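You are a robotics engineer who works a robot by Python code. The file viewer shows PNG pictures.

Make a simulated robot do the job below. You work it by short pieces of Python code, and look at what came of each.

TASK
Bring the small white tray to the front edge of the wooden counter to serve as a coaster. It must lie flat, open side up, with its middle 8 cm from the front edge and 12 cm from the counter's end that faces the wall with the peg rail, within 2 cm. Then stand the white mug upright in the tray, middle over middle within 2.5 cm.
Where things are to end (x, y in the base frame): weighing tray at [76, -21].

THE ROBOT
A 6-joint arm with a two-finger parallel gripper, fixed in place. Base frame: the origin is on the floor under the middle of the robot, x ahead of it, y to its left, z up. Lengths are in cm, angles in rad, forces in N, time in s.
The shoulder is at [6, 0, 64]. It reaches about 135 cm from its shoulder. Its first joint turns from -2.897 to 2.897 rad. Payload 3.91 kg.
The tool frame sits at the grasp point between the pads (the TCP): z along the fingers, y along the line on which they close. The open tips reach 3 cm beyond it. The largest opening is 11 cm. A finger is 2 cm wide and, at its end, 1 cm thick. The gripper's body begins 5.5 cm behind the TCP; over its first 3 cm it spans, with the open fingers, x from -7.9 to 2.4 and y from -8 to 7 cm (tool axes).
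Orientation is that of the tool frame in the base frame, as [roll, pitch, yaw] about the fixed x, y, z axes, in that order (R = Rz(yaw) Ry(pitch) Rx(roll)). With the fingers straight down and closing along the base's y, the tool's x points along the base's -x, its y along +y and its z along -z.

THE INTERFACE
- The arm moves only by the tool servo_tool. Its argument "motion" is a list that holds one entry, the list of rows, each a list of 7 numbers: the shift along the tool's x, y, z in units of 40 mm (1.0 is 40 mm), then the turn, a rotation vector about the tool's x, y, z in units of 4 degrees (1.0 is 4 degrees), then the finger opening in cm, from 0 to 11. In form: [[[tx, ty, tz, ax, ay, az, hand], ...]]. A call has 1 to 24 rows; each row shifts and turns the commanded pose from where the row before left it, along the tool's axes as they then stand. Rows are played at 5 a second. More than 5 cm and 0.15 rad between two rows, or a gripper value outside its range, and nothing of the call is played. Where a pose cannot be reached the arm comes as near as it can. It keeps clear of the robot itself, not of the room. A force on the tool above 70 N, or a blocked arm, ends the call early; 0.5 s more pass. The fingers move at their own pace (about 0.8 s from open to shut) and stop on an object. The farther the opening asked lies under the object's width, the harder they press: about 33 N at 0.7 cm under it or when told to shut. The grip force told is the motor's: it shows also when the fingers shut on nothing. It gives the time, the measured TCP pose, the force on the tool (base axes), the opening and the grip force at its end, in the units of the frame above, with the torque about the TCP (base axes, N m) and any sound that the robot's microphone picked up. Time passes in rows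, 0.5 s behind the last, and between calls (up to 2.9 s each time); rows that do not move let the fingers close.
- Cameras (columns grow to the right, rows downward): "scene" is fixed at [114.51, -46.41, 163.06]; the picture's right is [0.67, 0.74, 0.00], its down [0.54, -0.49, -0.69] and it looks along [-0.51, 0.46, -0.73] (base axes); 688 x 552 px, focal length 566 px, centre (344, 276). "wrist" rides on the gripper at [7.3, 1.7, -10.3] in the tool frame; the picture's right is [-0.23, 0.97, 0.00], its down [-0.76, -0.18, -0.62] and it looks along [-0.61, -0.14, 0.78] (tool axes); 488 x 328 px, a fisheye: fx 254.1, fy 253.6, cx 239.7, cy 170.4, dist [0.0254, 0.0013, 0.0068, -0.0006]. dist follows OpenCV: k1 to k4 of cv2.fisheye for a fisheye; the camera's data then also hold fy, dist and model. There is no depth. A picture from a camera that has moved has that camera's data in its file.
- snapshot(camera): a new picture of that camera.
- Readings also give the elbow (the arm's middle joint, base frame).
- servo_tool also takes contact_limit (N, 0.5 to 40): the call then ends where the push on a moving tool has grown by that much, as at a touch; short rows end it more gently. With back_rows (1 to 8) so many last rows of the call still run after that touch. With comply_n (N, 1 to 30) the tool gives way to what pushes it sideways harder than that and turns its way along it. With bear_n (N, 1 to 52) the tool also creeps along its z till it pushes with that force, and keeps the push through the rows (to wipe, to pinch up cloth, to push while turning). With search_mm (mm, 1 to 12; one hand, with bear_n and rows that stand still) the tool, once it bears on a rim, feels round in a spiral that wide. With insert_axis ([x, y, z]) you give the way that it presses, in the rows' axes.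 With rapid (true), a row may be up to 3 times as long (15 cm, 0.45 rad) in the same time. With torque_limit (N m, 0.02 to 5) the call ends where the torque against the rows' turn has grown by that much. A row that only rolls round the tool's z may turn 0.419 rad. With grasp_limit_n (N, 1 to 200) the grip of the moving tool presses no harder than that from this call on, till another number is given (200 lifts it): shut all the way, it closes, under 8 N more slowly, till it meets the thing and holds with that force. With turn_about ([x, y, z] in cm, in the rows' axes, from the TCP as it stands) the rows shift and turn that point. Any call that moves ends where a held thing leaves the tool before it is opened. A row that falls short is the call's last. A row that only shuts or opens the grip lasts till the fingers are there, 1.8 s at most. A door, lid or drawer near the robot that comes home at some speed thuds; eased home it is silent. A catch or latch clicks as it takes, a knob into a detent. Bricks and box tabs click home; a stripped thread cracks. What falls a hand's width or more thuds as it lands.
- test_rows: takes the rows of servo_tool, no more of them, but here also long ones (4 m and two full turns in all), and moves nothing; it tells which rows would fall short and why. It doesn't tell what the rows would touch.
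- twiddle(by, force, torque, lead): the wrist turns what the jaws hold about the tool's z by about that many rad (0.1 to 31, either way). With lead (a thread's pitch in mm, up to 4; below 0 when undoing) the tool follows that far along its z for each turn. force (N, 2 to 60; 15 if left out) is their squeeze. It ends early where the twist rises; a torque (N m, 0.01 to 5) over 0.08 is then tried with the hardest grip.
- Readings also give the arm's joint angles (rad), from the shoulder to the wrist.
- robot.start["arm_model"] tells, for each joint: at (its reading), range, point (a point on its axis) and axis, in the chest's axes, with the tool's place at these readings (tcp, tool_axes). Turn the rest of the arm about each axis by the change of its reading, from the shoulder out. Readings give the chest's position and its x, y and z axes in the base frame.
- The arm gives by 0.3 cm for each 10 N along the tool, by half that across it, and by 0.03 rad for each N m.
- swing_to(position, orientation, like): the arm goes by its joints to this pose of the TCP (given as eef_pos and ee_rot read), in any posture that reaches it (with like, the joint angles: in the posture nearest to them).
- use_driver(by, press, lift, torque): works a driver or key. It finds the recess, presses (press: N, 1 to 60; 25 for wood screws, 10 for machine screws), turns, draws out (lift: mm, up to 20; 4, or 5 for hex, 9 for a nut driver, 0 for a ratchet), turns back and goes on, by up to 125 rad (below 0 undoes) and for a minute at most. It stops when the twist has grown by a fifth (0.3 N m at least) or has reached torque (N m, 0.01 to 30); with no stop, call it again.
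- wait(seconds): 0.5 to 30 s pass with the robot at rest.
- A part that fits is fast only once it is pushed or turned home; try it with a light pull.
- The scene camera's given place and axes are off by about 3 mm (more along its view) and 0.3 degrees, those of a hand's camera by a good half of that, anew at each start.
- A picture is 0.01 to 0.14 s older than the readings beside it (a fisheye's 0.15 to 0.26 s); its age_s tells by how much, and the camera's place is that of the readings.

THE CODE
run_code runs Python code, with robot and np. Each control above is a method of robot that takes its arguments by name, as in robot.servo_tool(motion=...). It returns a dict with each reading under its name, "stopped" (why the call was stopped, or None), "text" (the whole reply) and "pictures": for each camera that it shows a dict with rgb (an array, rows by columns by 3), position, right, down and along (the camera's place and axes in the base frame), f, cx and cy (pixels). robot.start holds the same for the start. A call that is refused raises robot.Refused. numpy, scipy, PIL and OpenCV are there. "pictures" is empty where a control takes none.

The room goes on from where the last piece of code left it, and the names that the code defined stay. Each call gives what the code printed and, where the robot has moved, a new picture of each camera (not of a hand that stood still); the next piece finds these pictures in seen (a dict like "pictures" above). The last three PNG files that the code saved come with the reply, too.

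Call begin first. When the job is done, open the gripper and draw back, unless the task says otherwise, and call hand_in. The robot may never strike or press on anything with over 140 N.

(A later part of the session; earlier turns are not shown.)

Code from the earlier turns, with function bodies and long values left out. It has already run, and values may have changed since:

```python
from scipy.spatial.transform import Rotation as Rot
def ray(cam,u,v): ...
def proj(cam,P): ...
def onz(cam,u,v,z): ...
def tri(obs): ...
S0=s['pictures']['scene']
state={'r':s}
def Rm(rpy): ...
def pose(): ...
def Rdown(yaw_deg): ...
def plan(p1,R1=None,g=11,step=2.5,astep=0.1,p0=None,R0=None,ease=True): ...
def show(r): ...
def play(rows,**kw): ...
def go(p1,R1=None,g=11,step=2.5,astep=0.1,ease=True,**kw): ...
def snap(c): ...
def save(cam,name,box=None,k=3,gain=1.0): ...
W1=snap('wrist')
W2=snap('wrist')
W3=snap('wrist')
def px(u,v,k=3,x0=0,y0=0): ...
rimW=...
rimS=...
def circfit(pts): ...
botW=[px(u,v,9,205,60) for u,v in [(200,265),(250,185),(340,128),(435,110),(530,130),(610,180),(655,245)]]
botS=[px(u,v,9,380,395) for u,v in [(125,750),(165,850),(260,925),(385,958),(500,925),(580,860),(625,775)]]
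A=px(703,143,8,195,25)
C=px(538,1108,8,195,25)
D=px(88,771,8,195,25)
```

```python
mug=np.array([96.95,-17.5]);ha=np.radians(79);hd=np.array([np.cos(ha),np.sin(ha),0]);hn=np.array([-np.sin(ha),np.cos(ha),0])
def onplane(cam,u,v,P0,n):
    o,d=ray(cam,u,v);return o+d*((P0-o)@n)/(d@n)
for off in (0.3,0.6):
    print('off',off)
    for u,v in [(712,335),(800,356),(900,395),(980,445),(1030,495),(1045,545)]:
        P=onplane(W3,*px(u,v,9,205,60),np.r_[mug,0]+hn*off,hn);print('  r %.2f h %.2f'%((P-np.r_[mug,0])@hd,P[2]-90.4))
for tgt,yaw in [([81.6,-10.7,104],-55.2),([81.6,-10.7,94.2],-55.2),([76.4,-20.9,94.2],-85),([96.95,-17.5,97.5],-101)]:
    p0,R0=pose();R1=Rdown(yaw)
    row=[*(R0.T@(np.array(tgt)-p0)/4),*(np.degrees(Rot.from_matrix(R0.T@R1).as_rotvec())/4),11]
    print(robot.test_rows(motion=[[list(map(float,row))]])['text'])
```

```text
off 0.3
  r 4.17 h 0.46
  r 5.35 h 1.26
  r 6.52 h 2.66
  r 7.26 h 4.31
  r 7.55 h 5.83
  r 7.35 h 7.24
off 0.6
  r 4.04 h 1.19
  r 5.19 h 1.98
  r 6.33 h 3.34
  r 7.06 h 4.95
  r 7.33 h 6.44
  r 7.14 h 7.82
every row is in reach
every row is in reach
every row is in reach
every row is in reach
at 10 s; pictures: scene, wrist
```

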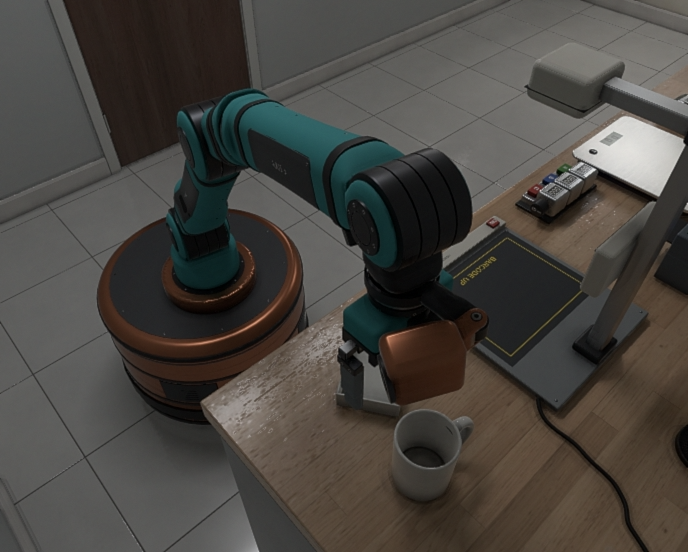

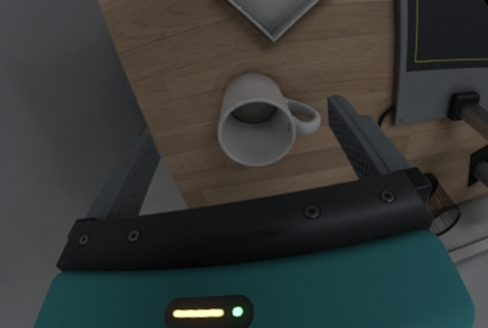

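```python
def settle(p,R,g,n=2,**kw):
    rows=plan(p,R,g,ease=False)
    rows+= [[0,0,0,0,0,0,float(g)]]*n
    return play(rows,**kw)
tyaw=-55.3
tray=np.array([82.2,-11.5])
tl=np.array([np.cos(np.radians(tyaw)),np.sin(np.radians(tyaw))])
gp=tray-0.7*tl
r=go([*gp,110],Rdown(tyaw))
r=go([*gp,104],Rdown(tyaw),step=1.5)
r=settle([*gp,104],Rdown(tyaw),11)
W4=snap('wrist');save(W4,'w4.png',gain=1.4)
S4=snap('scene');save(S4,'s4.png',box=(250,230,520,520),k=4,gain=1.4)
```

```text
t 13.1 pos [81.91, -10.58, 110.02] rot [3.141, 0.002, 2.174] F [-0.6, 0.7, -0.1] T [0.0, 0.0, 0.02] gap 11.02 grip 0.2 stop None
t 15.0 pos [81.62, -11.2, 104.05] rot [-3.14, 0.001, 2.175] F [0.3, -0.6, -1.0] T [0.03, -0.01, 0.0] gap 11.02 grip 0.2 stop None
t 15.7 pos [81.77, -10.84, 104.07] rot [-3.14, 0.003, 2.175] F [0.0, 0.1, 0.2] T [-0.04, -0.02, 0.0] gap 11.02 grip 0.1 stop None
at 16 s; pictures: scene, wrist, w4.png, s4.png
```

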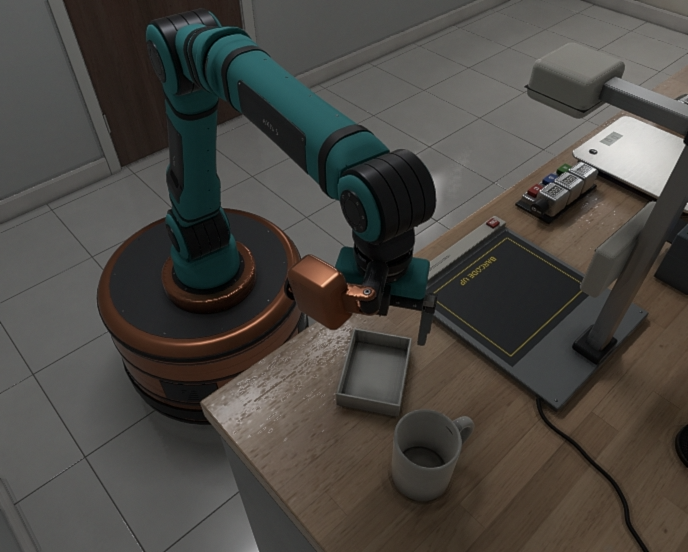

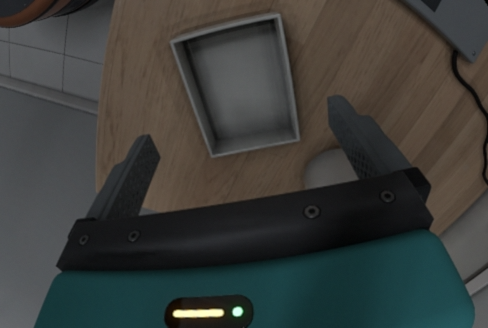

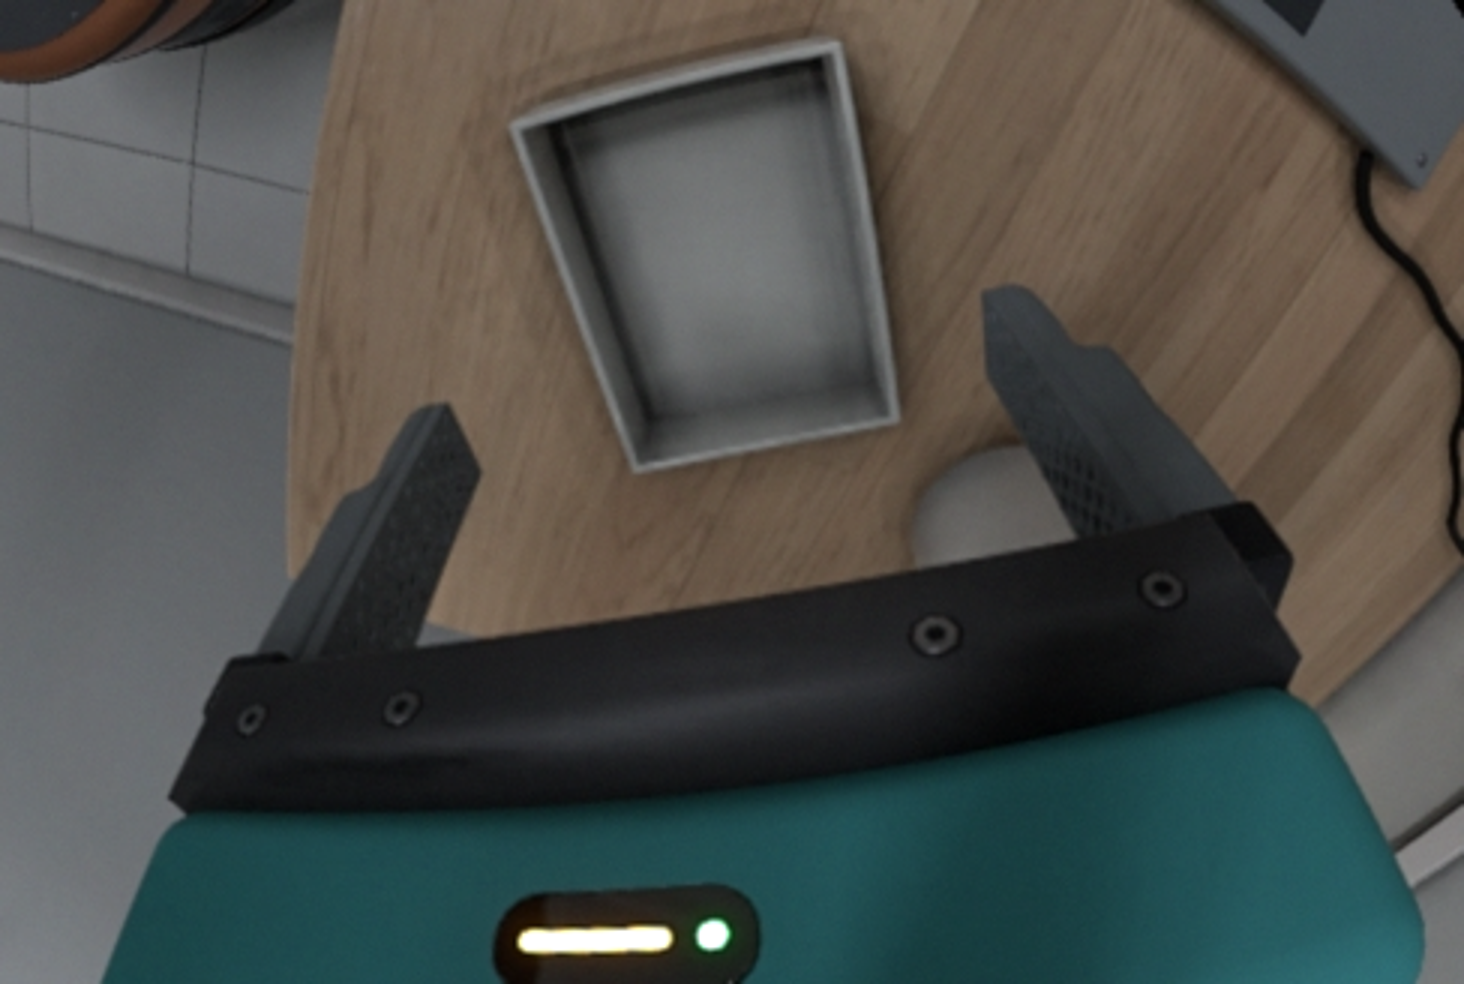

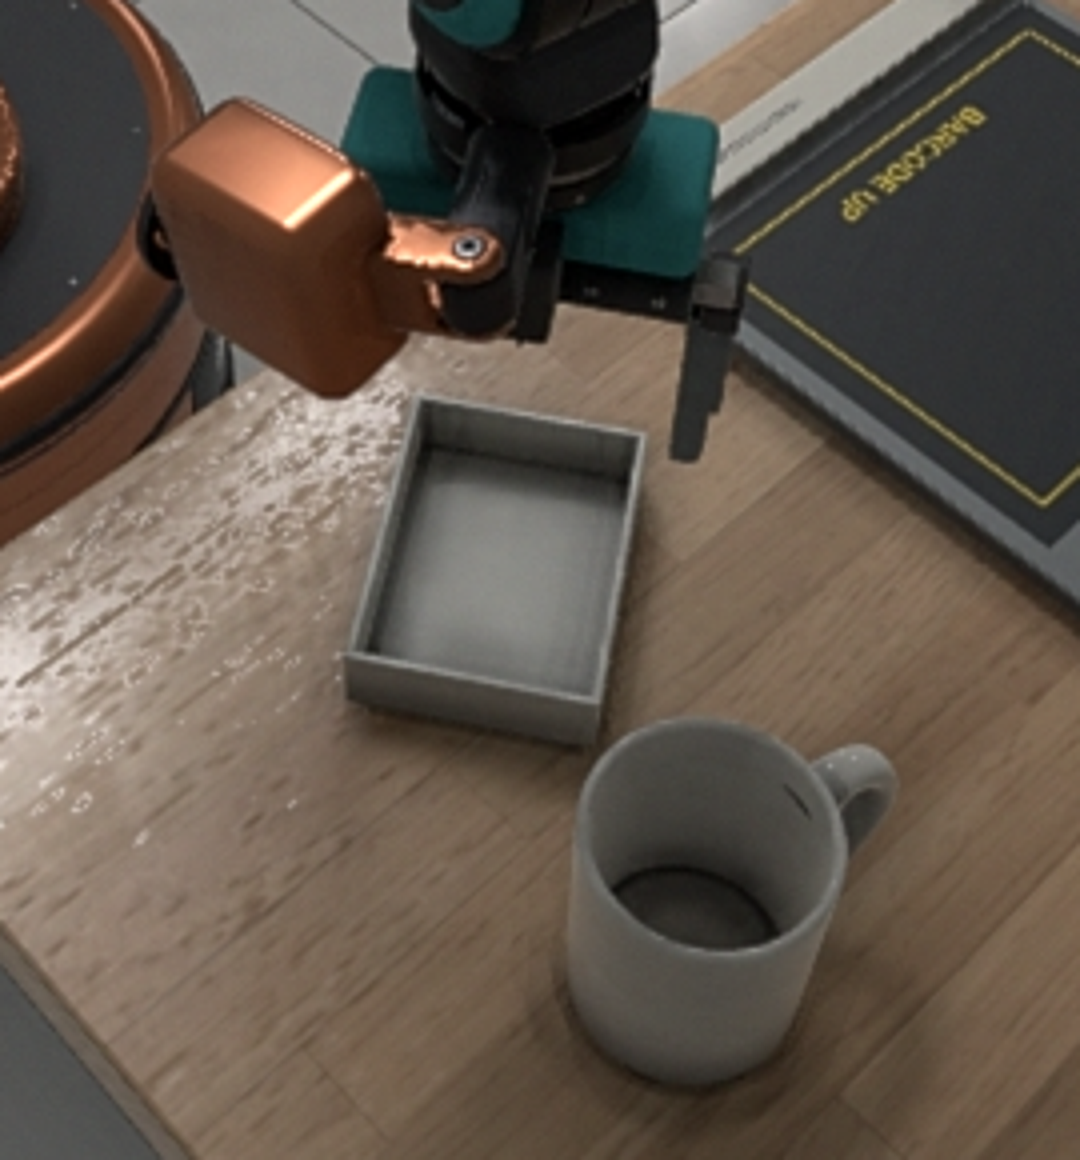

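```python
p,R=pose()
cs=[px(517,127),px(834,45),px(895,418),px(638,467)]
for z in (93.2,93.5,93.8):
    P=np.array([onz(W4,*q,z) for q in cs]);print(z,P.mean(0),np.linalg.norm(P-np.roll(P,-1,0),axis=1));print((P-p)@R)
print(tri([(W4,*cs[0]),(W2,*A),(W1,*px(889,418))]),tri([(W4,*cs[2]),(W2,*C),(W3,*px(822,120))]),tri([(W4,*cs[3]),(W2,*D),(W1,*px(744,540))]))
# finger tips in the tool frame
for u,v in [(446,404),(481,472),(982,293),(988,375)]:
    Q=onplane(W4,*px(u,v),p+R@[0,0,3],R[:,2]);print((Q-p)@R)
```

```text
93.2 [ 82.18 -11.63  93.2 ] [ 8.76 11.93  8.79 11.83]
[[ 5.03 -4.51 10.86]
 [ 5.16  4.24 10.85]
 [-6.77  4.34 10.88]
 [-6.8  -4.45 10.9 ]]
93.5 [ 82.13 -11.52  93.5 ] [ 8.63 11.76  8.67 11.66]
[[ 5.06 -4.42 10.56]
 [ 5.18  4.21 10.55]
 [-6.58  4.3  10.58]
 [-6.6  -4.37 10.6 ]]
93.8 [ 82.09 -11.41  93.8 ] [ 8.51 11.59  8.54 11.49]
[[ 5.09 -4.34 10.26]
 [ 5.21  4.17 10.25]
 [-6.38  4.27 10.28]
 [-6.4  -4.28 10.3 ]]
(array([75.3 , -9.29, 93.6 ]), [0.09, 0.06, 0.15]) (array([ 89.08, -13.78,  93.52]), [0.06, 0.09, 0.15]) (array([ 81.92, -18.78,  93.57]), [0.03, 0.05, 0.06])
[ 0.88 -5.66  3.  ]
[-0.93 -5.62  3.  ]
[0.86 5.35 3.  ]
[-0.98  5.38  3.  ]
at 16 s; pictures: none, as the robot has not moved
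```

```python
def go(p1,R1=None,g=11,step=2.5,astep=0.1,ease=True,n=2,**kw):
    return play(plan(p1,R1,g,step,astep,ease=ease)+[[0,0,0,0,0,0,float(g)]]*n,**kw)
r=go([81.75,-10.95,98],Rdown(tyaw),step=1.5)
r=go([81.75,-10.95,94.2],Rdown(tyaw),step=0.6,contact_limit=5)
W5=snap('wrist');save(W5,'w5.png',gain=1.4)
S5=snap('scene');save(S5,'s5.png',box=(250,230,520,520),k=4,gain=1.4)
```

```text
t 17.6 pos [81.94, -10.9, 97.83] rot [-3.138, 0.0, 2.183] F [-0.2, 0.1, 0.2] T [-0.02, 0.01, 0.03] gap 11.02 grip 0.0 stop None
t 19.1 pos [81.8, -10.99, 96.98] rot [-3.137, -0.001, 2.184] F [-0.2, 0.3, 2.5] T [-0.06, 0.07, -0.03] gap 11.02 grip 0.0 stop stopped in row 5: the force on the tool changed by as much as was asked; the commanded pose now lies on the row's line, as far along as the tool got
at 19 s; pictures: scene, wrist, w5.png, s5.png
```

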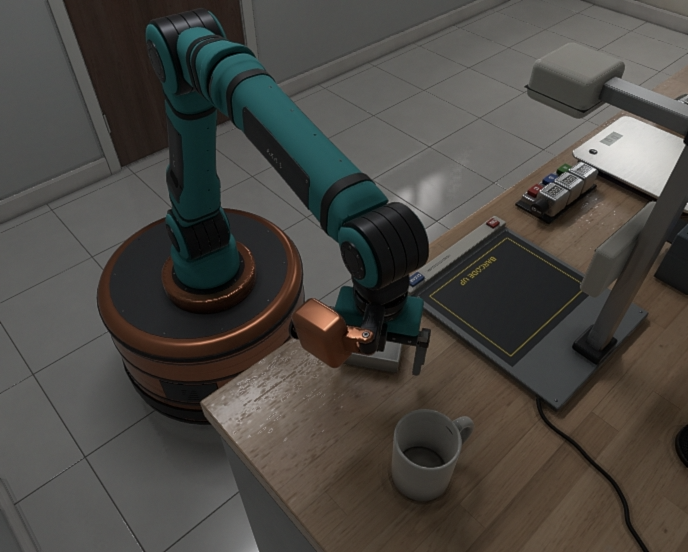

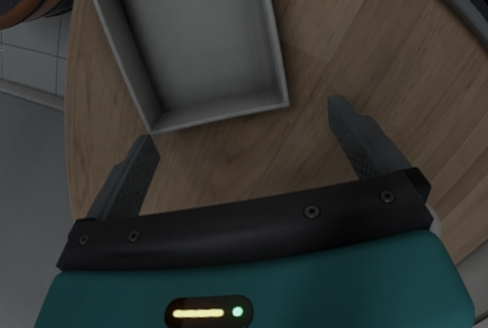

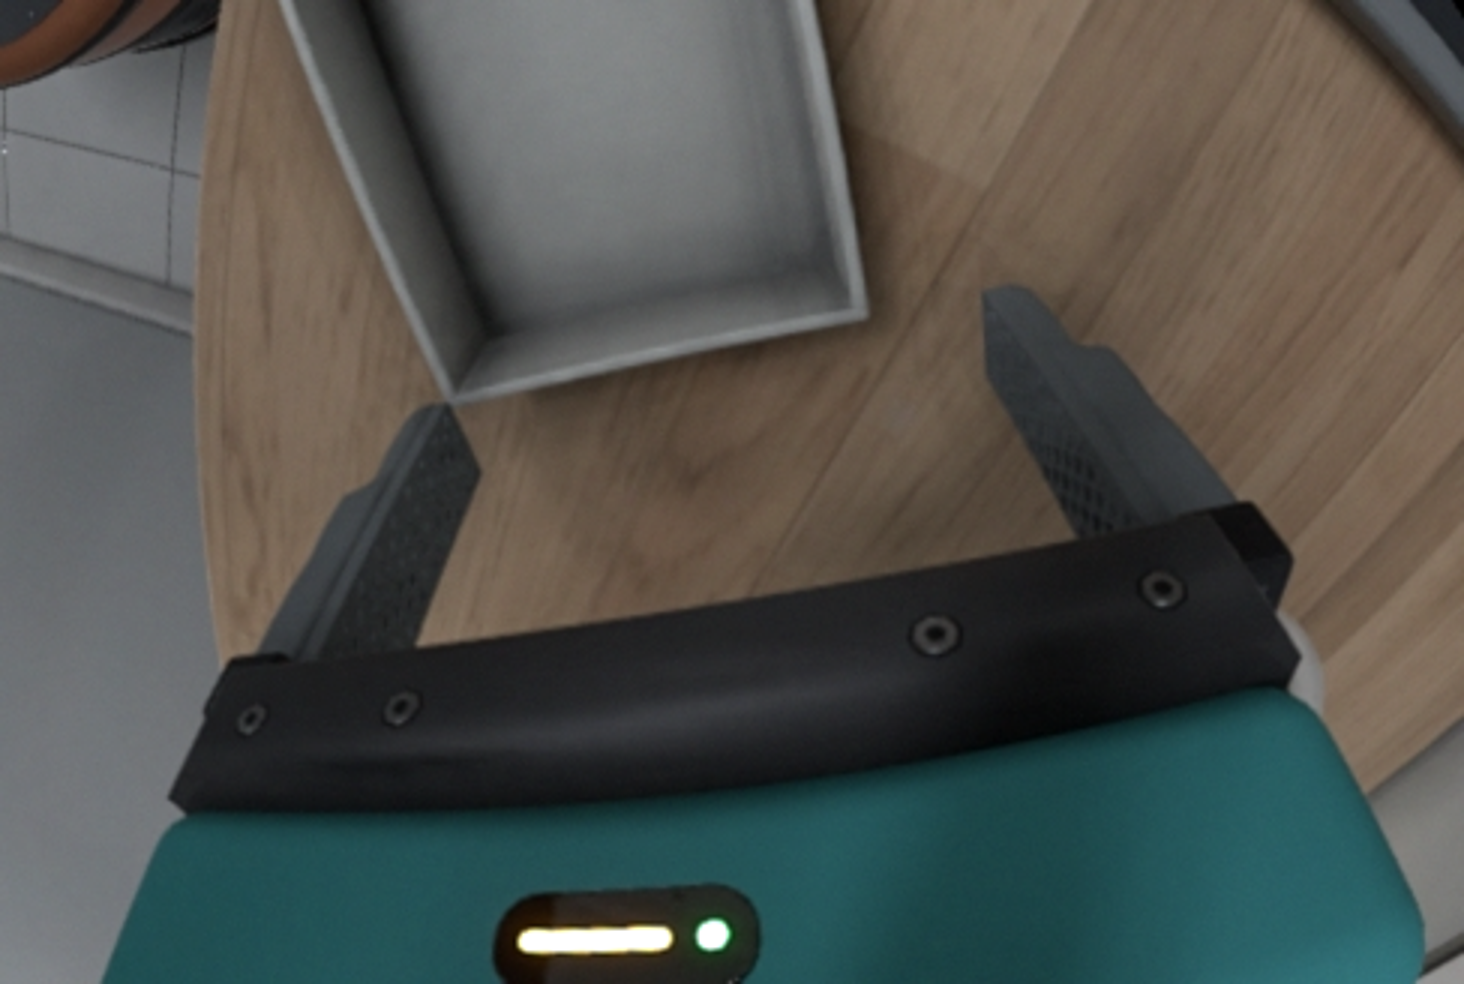

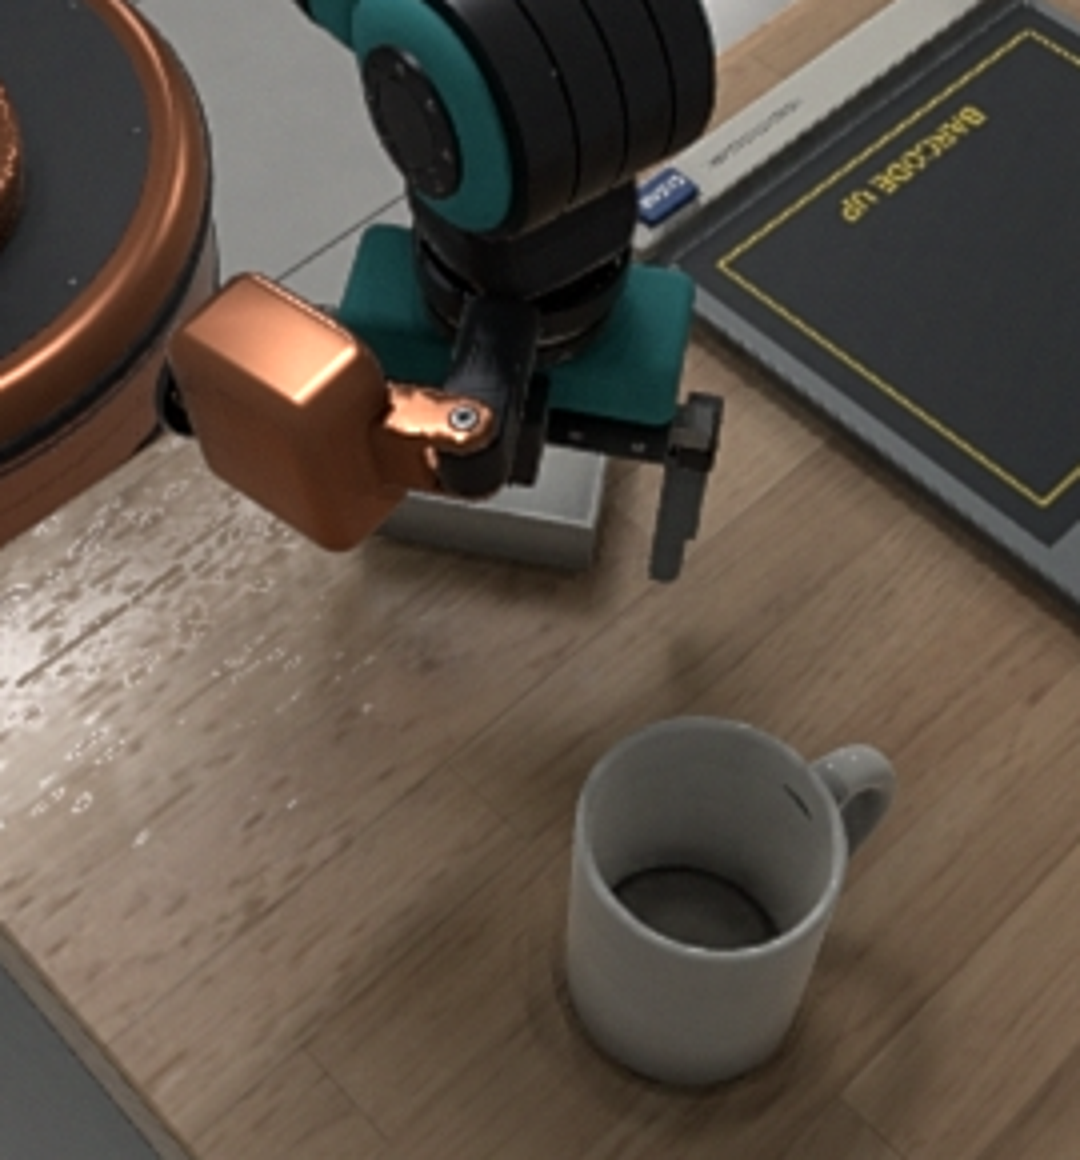

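```python
print(state['r']['text'])
p,R=pose()
for z in (93.5,94):
    print([ (onz(W5,*px(u,v),z)) for u,v in [(452,400),(862,315)]],[ (onz(W5,*px(u,v),z)-p)@R for u,v in [(452,400),(862,315)]])
r=go([p[0],p[1],107],R,step=1.5)
W6=snap('wrist');save(W6,'w6.png',gain=1.4)
S6=snap('scene');save(S6,'s6.png',box=(250,230,520,520),k=4,gain=1.4)
```

```text
time: 19.1
eef_pos: [81.8, -10.99, 96.98]
ee_rot: [-3.137, -0.001, 2.184]
wrist_force: [-0.2, 0.3, 2.5]
ft_torque: [-0.06, 0.07, -0.03]
finger_gap: 11.02
grasp_force: 0.0
joint angles: [0.143, 0.29, 0.0, 1.396, -0.003, 1.457, 0.815]
elbow: [26.97, -3.23, 119.85]
joints allow a turn about the tool's z of: [2.094, -3.84]
chest position: [6.3, -0.08, 64.01]
chest axes: [[1.0, 0.0, -0.0043], [0.0, 1.0, 0.0005], [0.0043, -0.0005, 1.0]]
stopped in row 5: the force on the tool changed by as much as was asked; the commanded pose now lies on the row's line, as far along as the tool got
[array([ 76.61, -13.75,  93.5 ]), array([83.84, -8.8 , 93.5 ])] [array([ 0.72, -5.82,  3.51]), array([0.61, 2.94, 3.47])]
[array([ 76.7 , -13.41,  94.  ]), array([83.67, -8.64, 94.  ])] [array([ 0.95, -5.55,  3.01]), array([0.85, 2.89, 2.97])]
t 21.3 pos [81.74, -11.14, 107.05] rot [3.14, -0.003, 2.175] F [0.4, 0.0, -0.9] T [0.0, 0.0, 0.01] gap 11.02 grip 0.0 stop None
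at 21 s; pictures: scene, wrist, w6.png, s6.png
```

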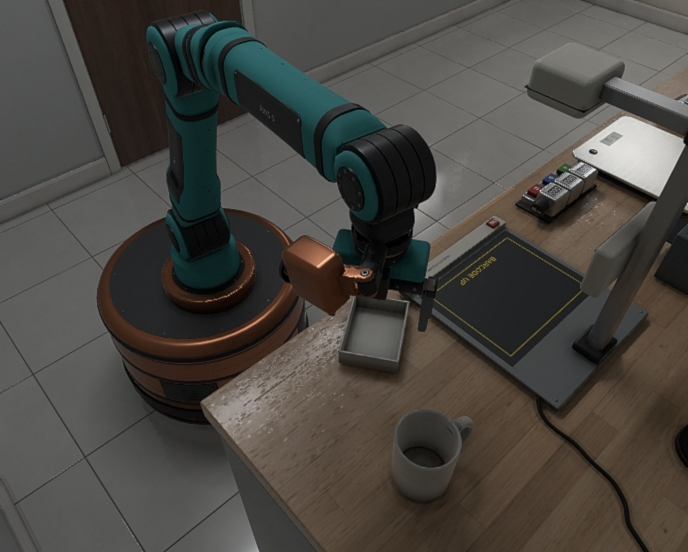

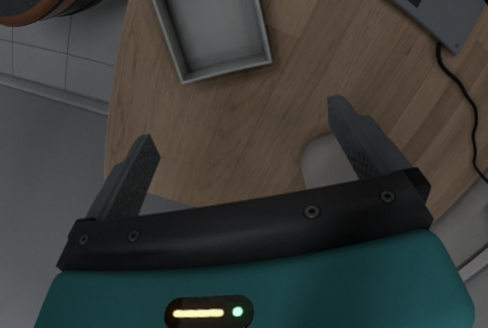

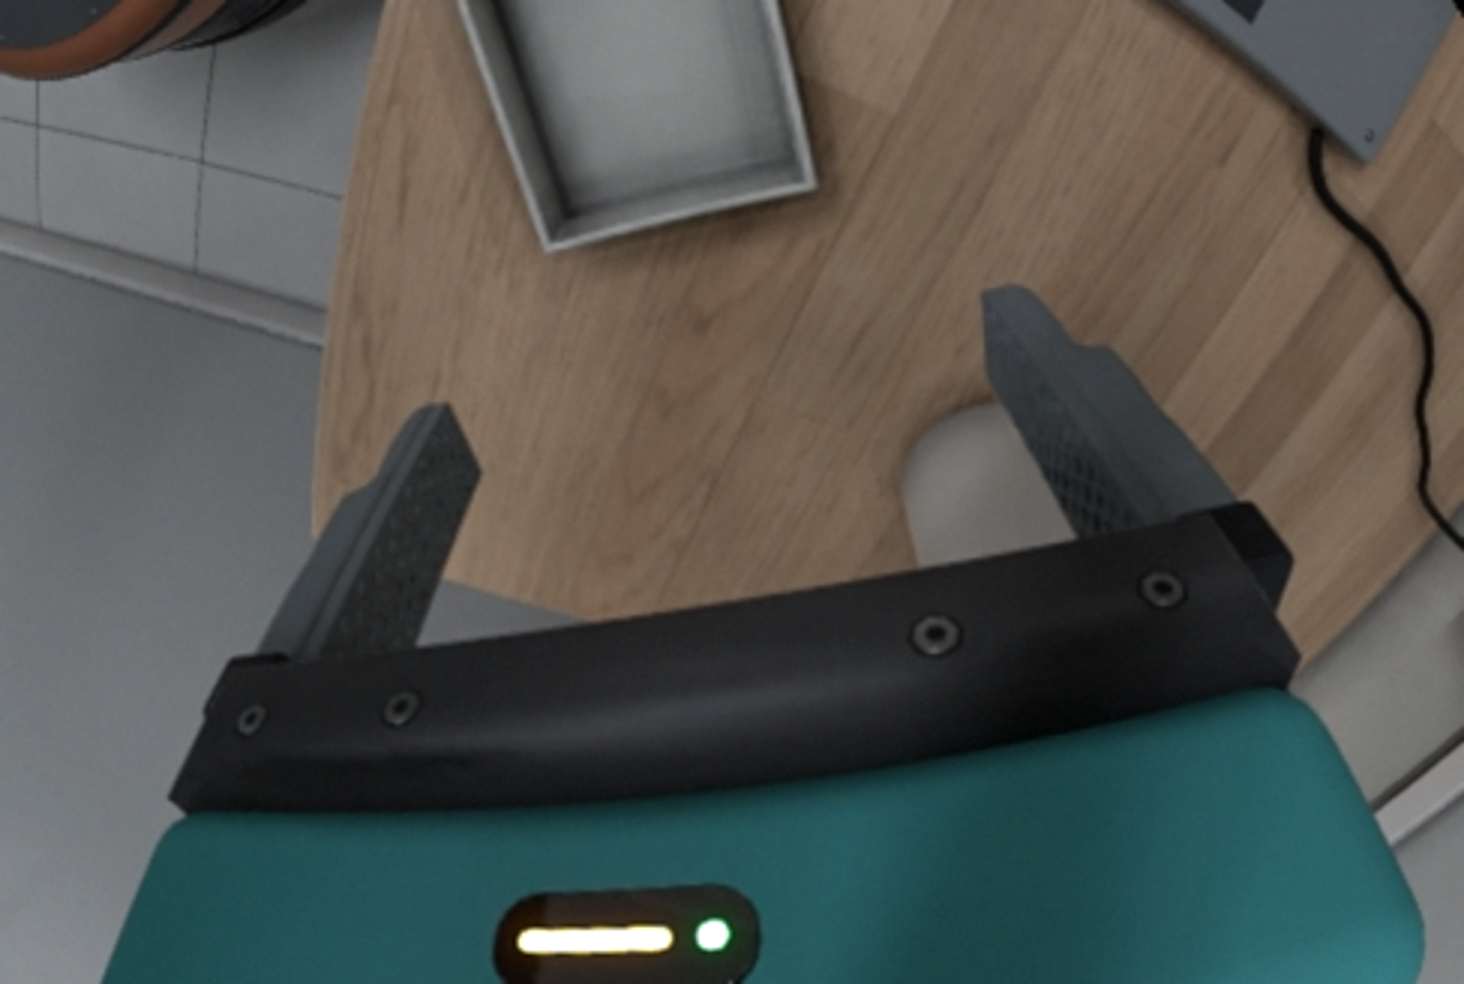

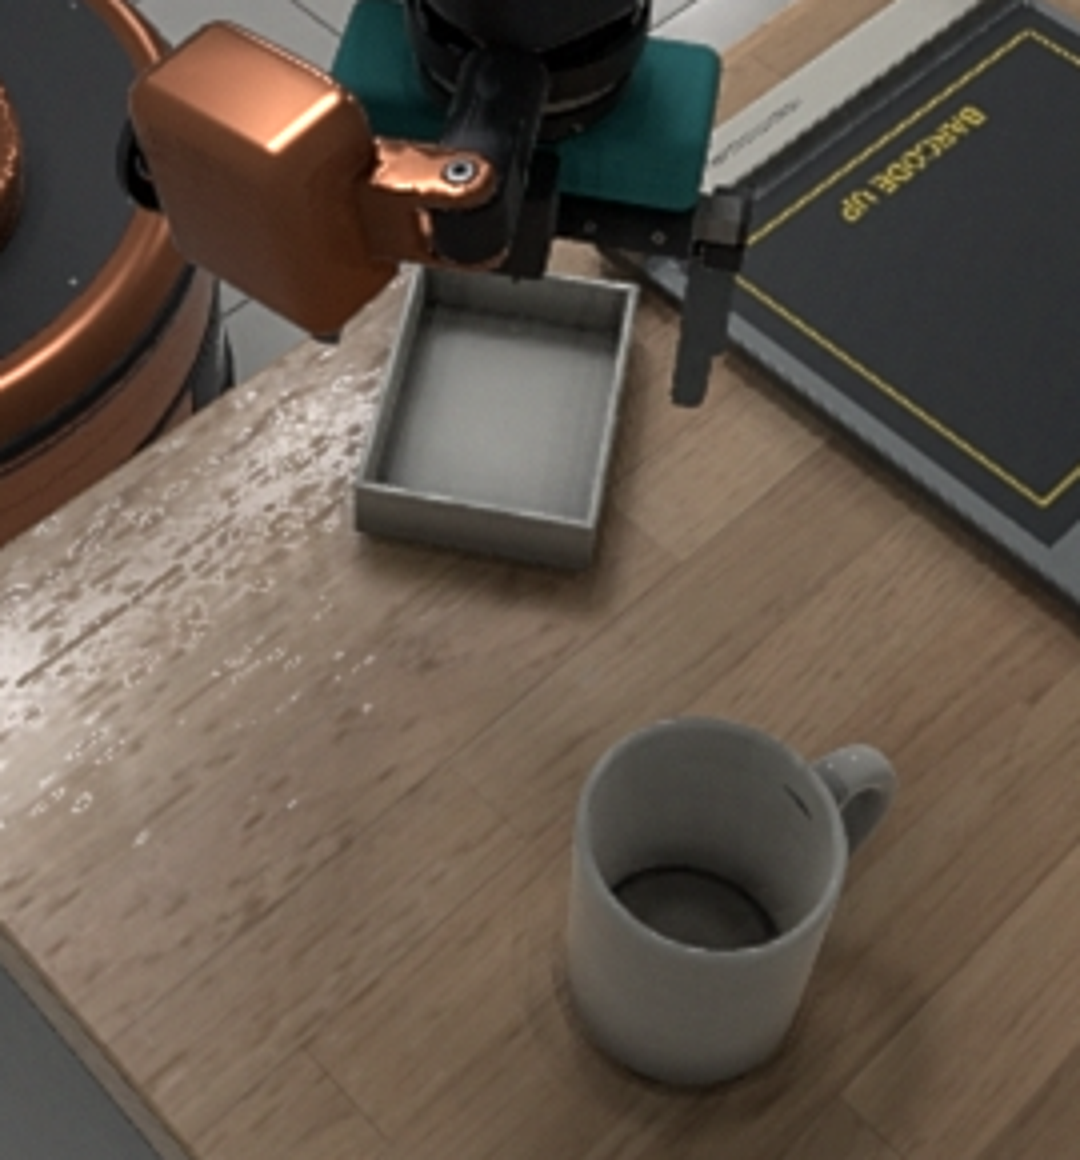

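```python
ZR=93.55
d_,c_=onz(W6,*px(550,247),ZR),onz(W6,*px(813,186),ZR)
w=(c_-d_)[:2];print(d_,c_,np.linalg.norm(w),np.degrees(np.arctan2(w[1],w[0])))
w/=np.linalg.norm(w);tray=(d_+c_)[:2]/2+5.85*np.array([-w[1],w[0]]);print(tray)
print([onz(S6,*px(u,v,4,250,230),ZR) for u,v in [(360,485),(594,524),(635,287)]])
tyaw=np.degrees(np.arctan2(w[1],w[0]))-90
r=go([*tray,103],Rdown(tyaw),step=1.5)
r=settle([*tray,103],Rdown(tyaw),11)
W7=snap('wrist');save(W7,'w7.png',gain=1.4)
```

```text
[ 76.88 -13.55  93.55] [83.99 -8.66 93.55] 8.63633279181739 34.506349333656836
[77.12 -6.28]
[array([ 76.71, -13.12,  93.55]), array([83.84, -7.87, 93.55]), array([76.86,  1.72, 93.55])]
t 23.5 pos [77.17, -6.21, 102.95] rot [3.14, -0.003, 2.175] F [-0.1, 0.5, -0.3] T [-0.03, 0.02, 0.0] gap 11.02 grip 0.0 stop None
t 24.2 pos [77.14, -6.17, 103.12] rot [-3.136, 0.005, 2.175] F [0.1, 0.2, 0.0] T [0.01, -0.02, 0.01] gap 11.02 grip 0.0 stop None
at 24 s; pictures: scene, wrist, w7.png
```

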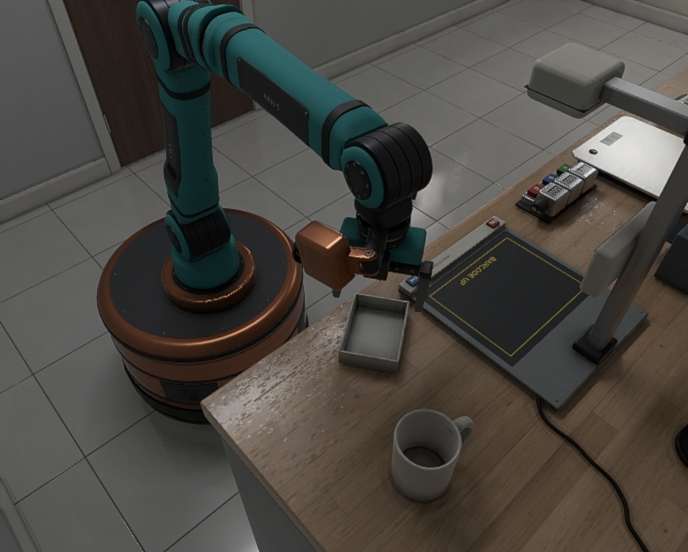

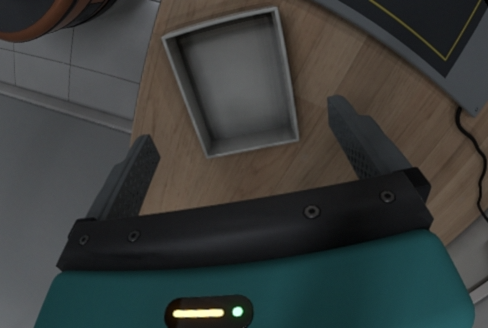

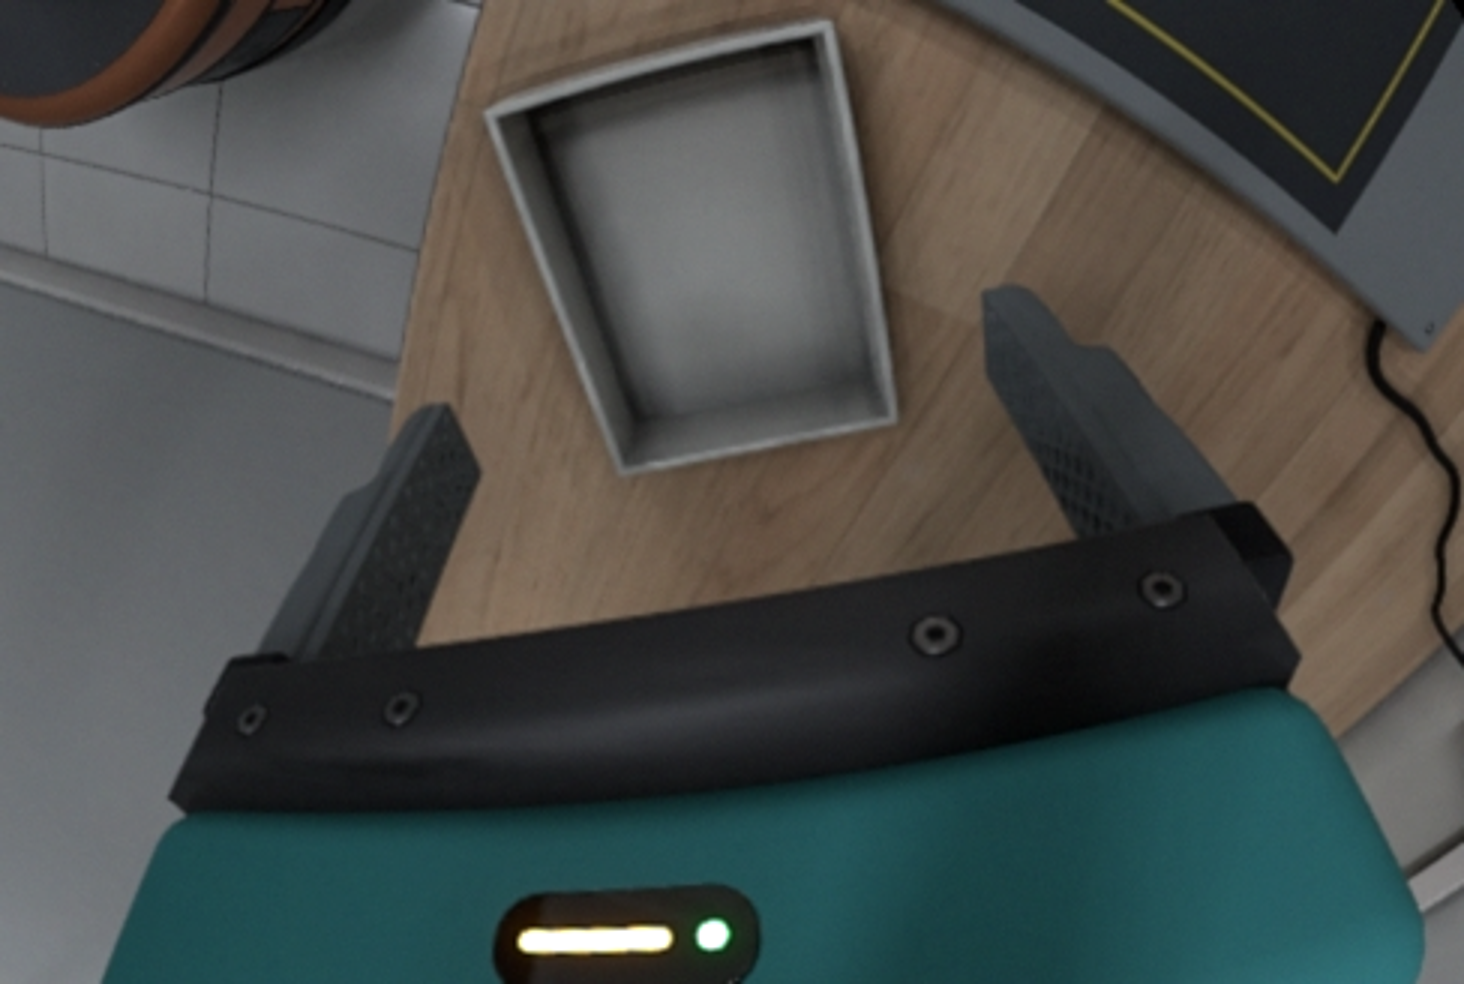

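```python
p,R=pose()
P=np.array([onz(W7,*px(u,v),ZR) for u,v in [(492,115),(827,27),(891,418),(623,470)]]);print(P.mean(0),np.linalg.norm(P-np.roll(P,-1,0),axis=1));print((P-p)@R)
tray=P.mean(0)[:2]
r=go([*tray,98.3],Rdown(tyaw),step=1.0,contact_limit=4)
W8=snap('wrist');save(W8,'w8.png',gain=1.4)
```

```text
[76.84 -6.47 93.55] [ 8.64 11.63  8.63 11.61]
[[ 5.74 -4.71  9.57]
 [ 5.83  3.93  9.52]
 [-5.8   3.98  9.58]
 [-5.86 -4.65  9.63]]
t 26.8 pos [76.77, -6.67, 98.3] rot [3.138, 0.001, 2.171] F [-0.4, 0.3, 0.0] T [0.0, 0.0, 0.03] gap 11.02 grip 0.1 stop None
at 27 s; pictures: scene, wrist, w8.png
```

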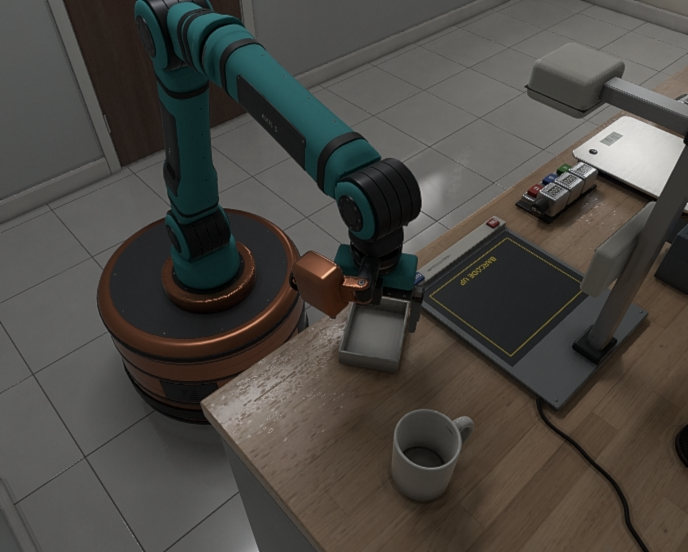

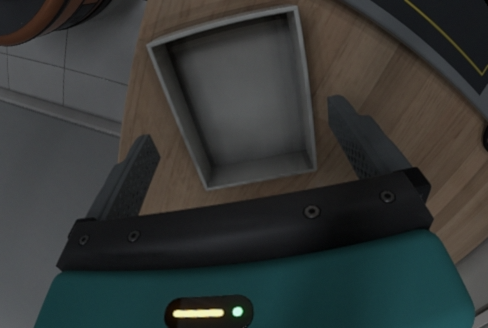

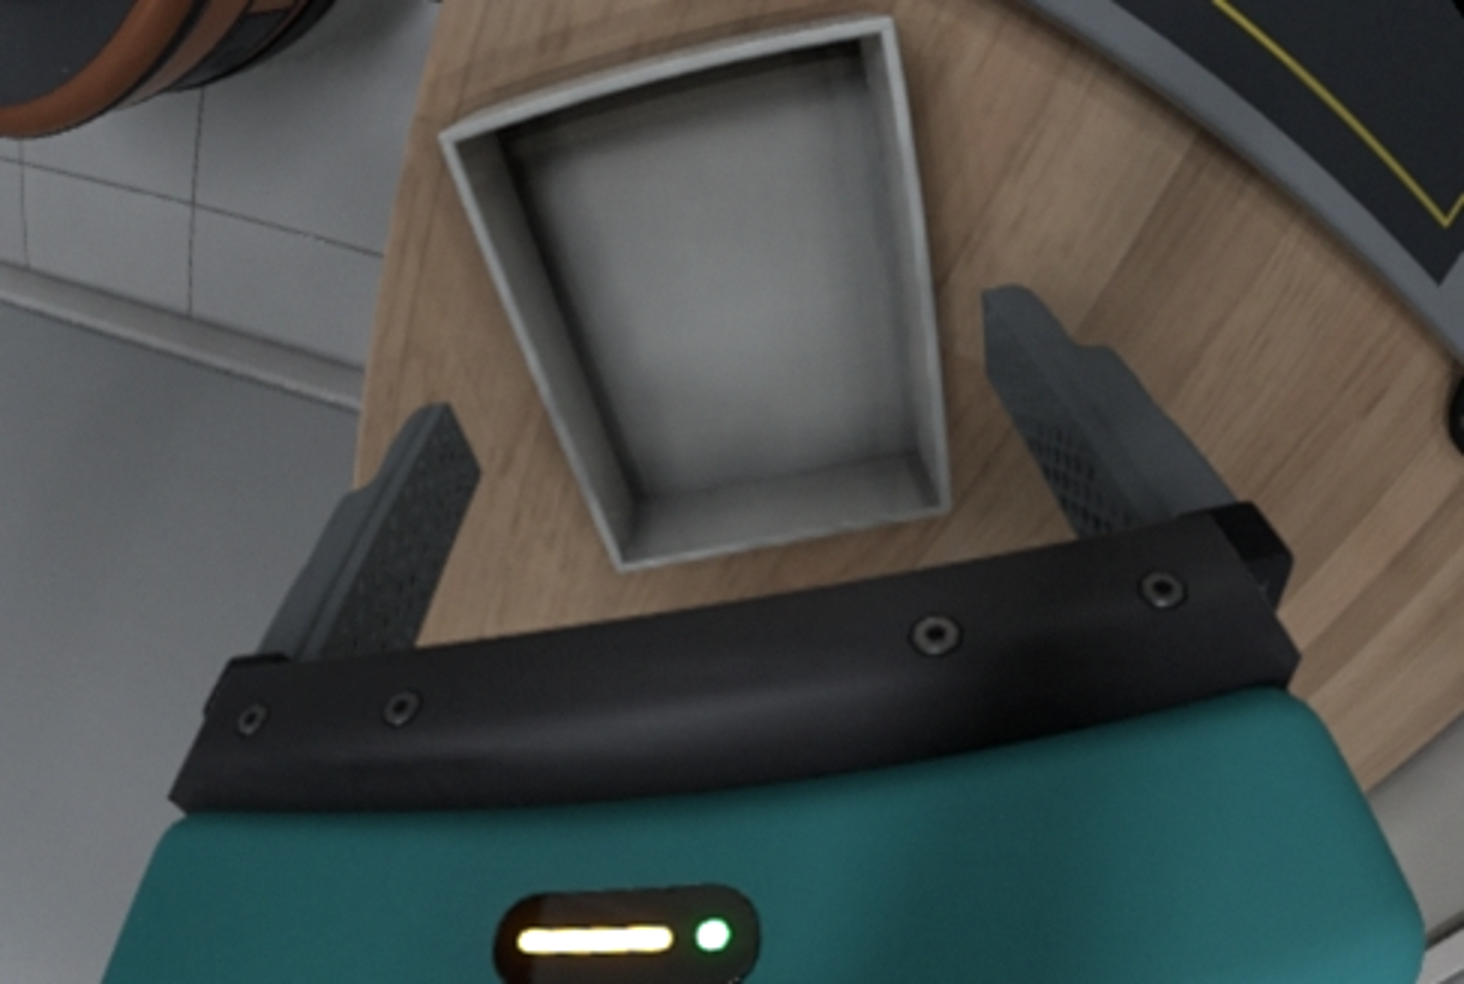

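```python
p,R=pose()
P=np.array([onz(W8,*px(u,v),ZR) for u,v in [(447,137),(886,23),(944,508),(621,567)]]);print(P.mean(0),np.linalg.norm(P-np.roll(P,-1,0),axis=1));print((P-p)@R)
r=go([*tray,94.7],Rdown(tyaw),step=0.5,contact_limit=4)
W9=snap('wrist');save(W9,'w9.png',gain=1.4)
```

```text
[76.83 -6.37 93.55] [ 8.66 11.74  8.68 11.69]
[[ 6.01 -4.19  4.73]
 [ 6.13  4.48  4.76]
 [-5.6   4.59  4.77]
 [-5.67 -4.09  4.74]]
t 29.4 pos [76.86, -6.29, 94.69] rot [3.141, -0.007, 2.174] F [-0.2, 1.2, -0.3] T [-0.01, 0.01, 0.04] gap 11.02 grip 0.1 stop None
at 29 s; pictures: scene, wrist, w9.png
```

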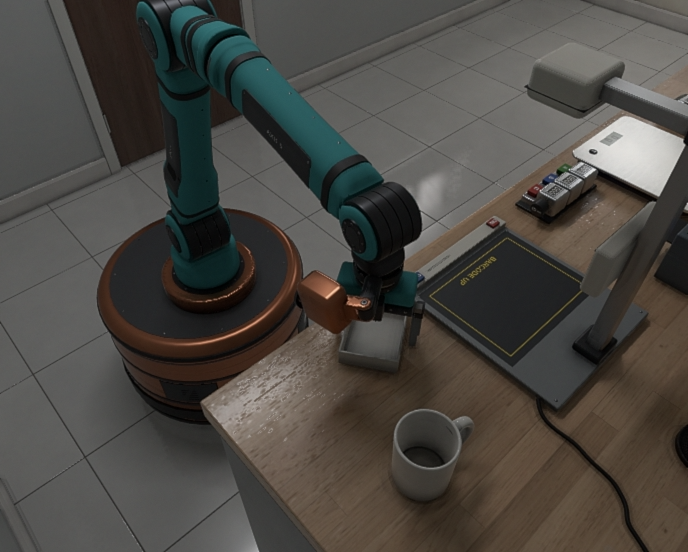

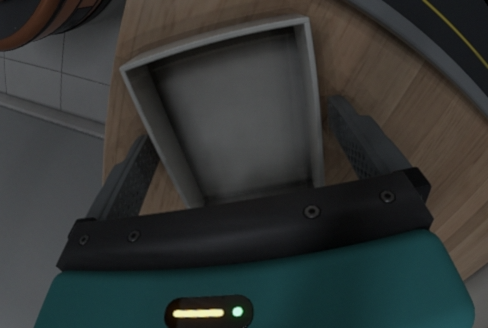

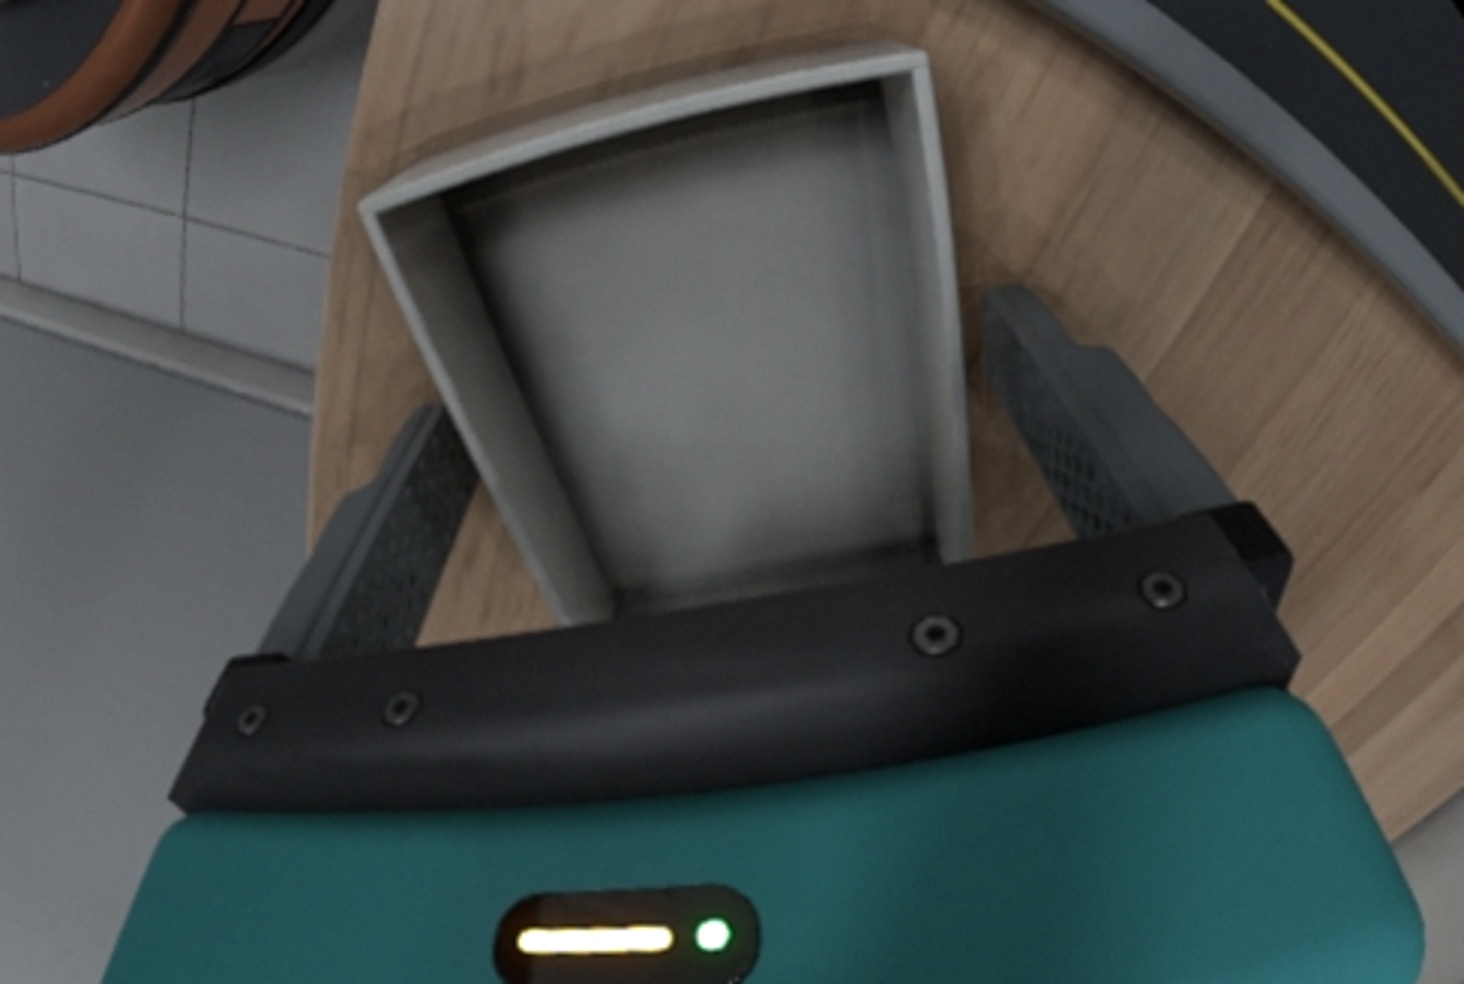

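```python
r=play([[0,0,0,0,0,0,7.5]]*5,grasp_limit_n=10)
pg,Rg=pose()
if 8.4<r['finger_gap']<9.3:
    r=go(pg+[0,0,3],Rg,g=7.5,step=0.8)
W10=snap('wrist');save(W10,'w10.png',gain=1.4)
S10=snap('scene');save(S10,'s10.png',box=(250,230,520,520),k=4,gain=1.4)
```

```text
t 32.0 pos [76.85, -6.29, 94.65] rot [-3.14, -0.005, 2.176] F [0.9, -1.0, 0.6] T [0.04, -0.04, -0.01] gap 8.97 grip 9.0 stop None
t 33.7 pos [76.85, -6.16, 97.67] rot [-3.14, -0.005, 2.176] F [0.4, -0.4, -1.8] T [0.01, 0.0, 0.01] gap 8.97 grip 8.4 stop None
at 34 s; pictures: scene, wrist, w10.png, s10.png
```

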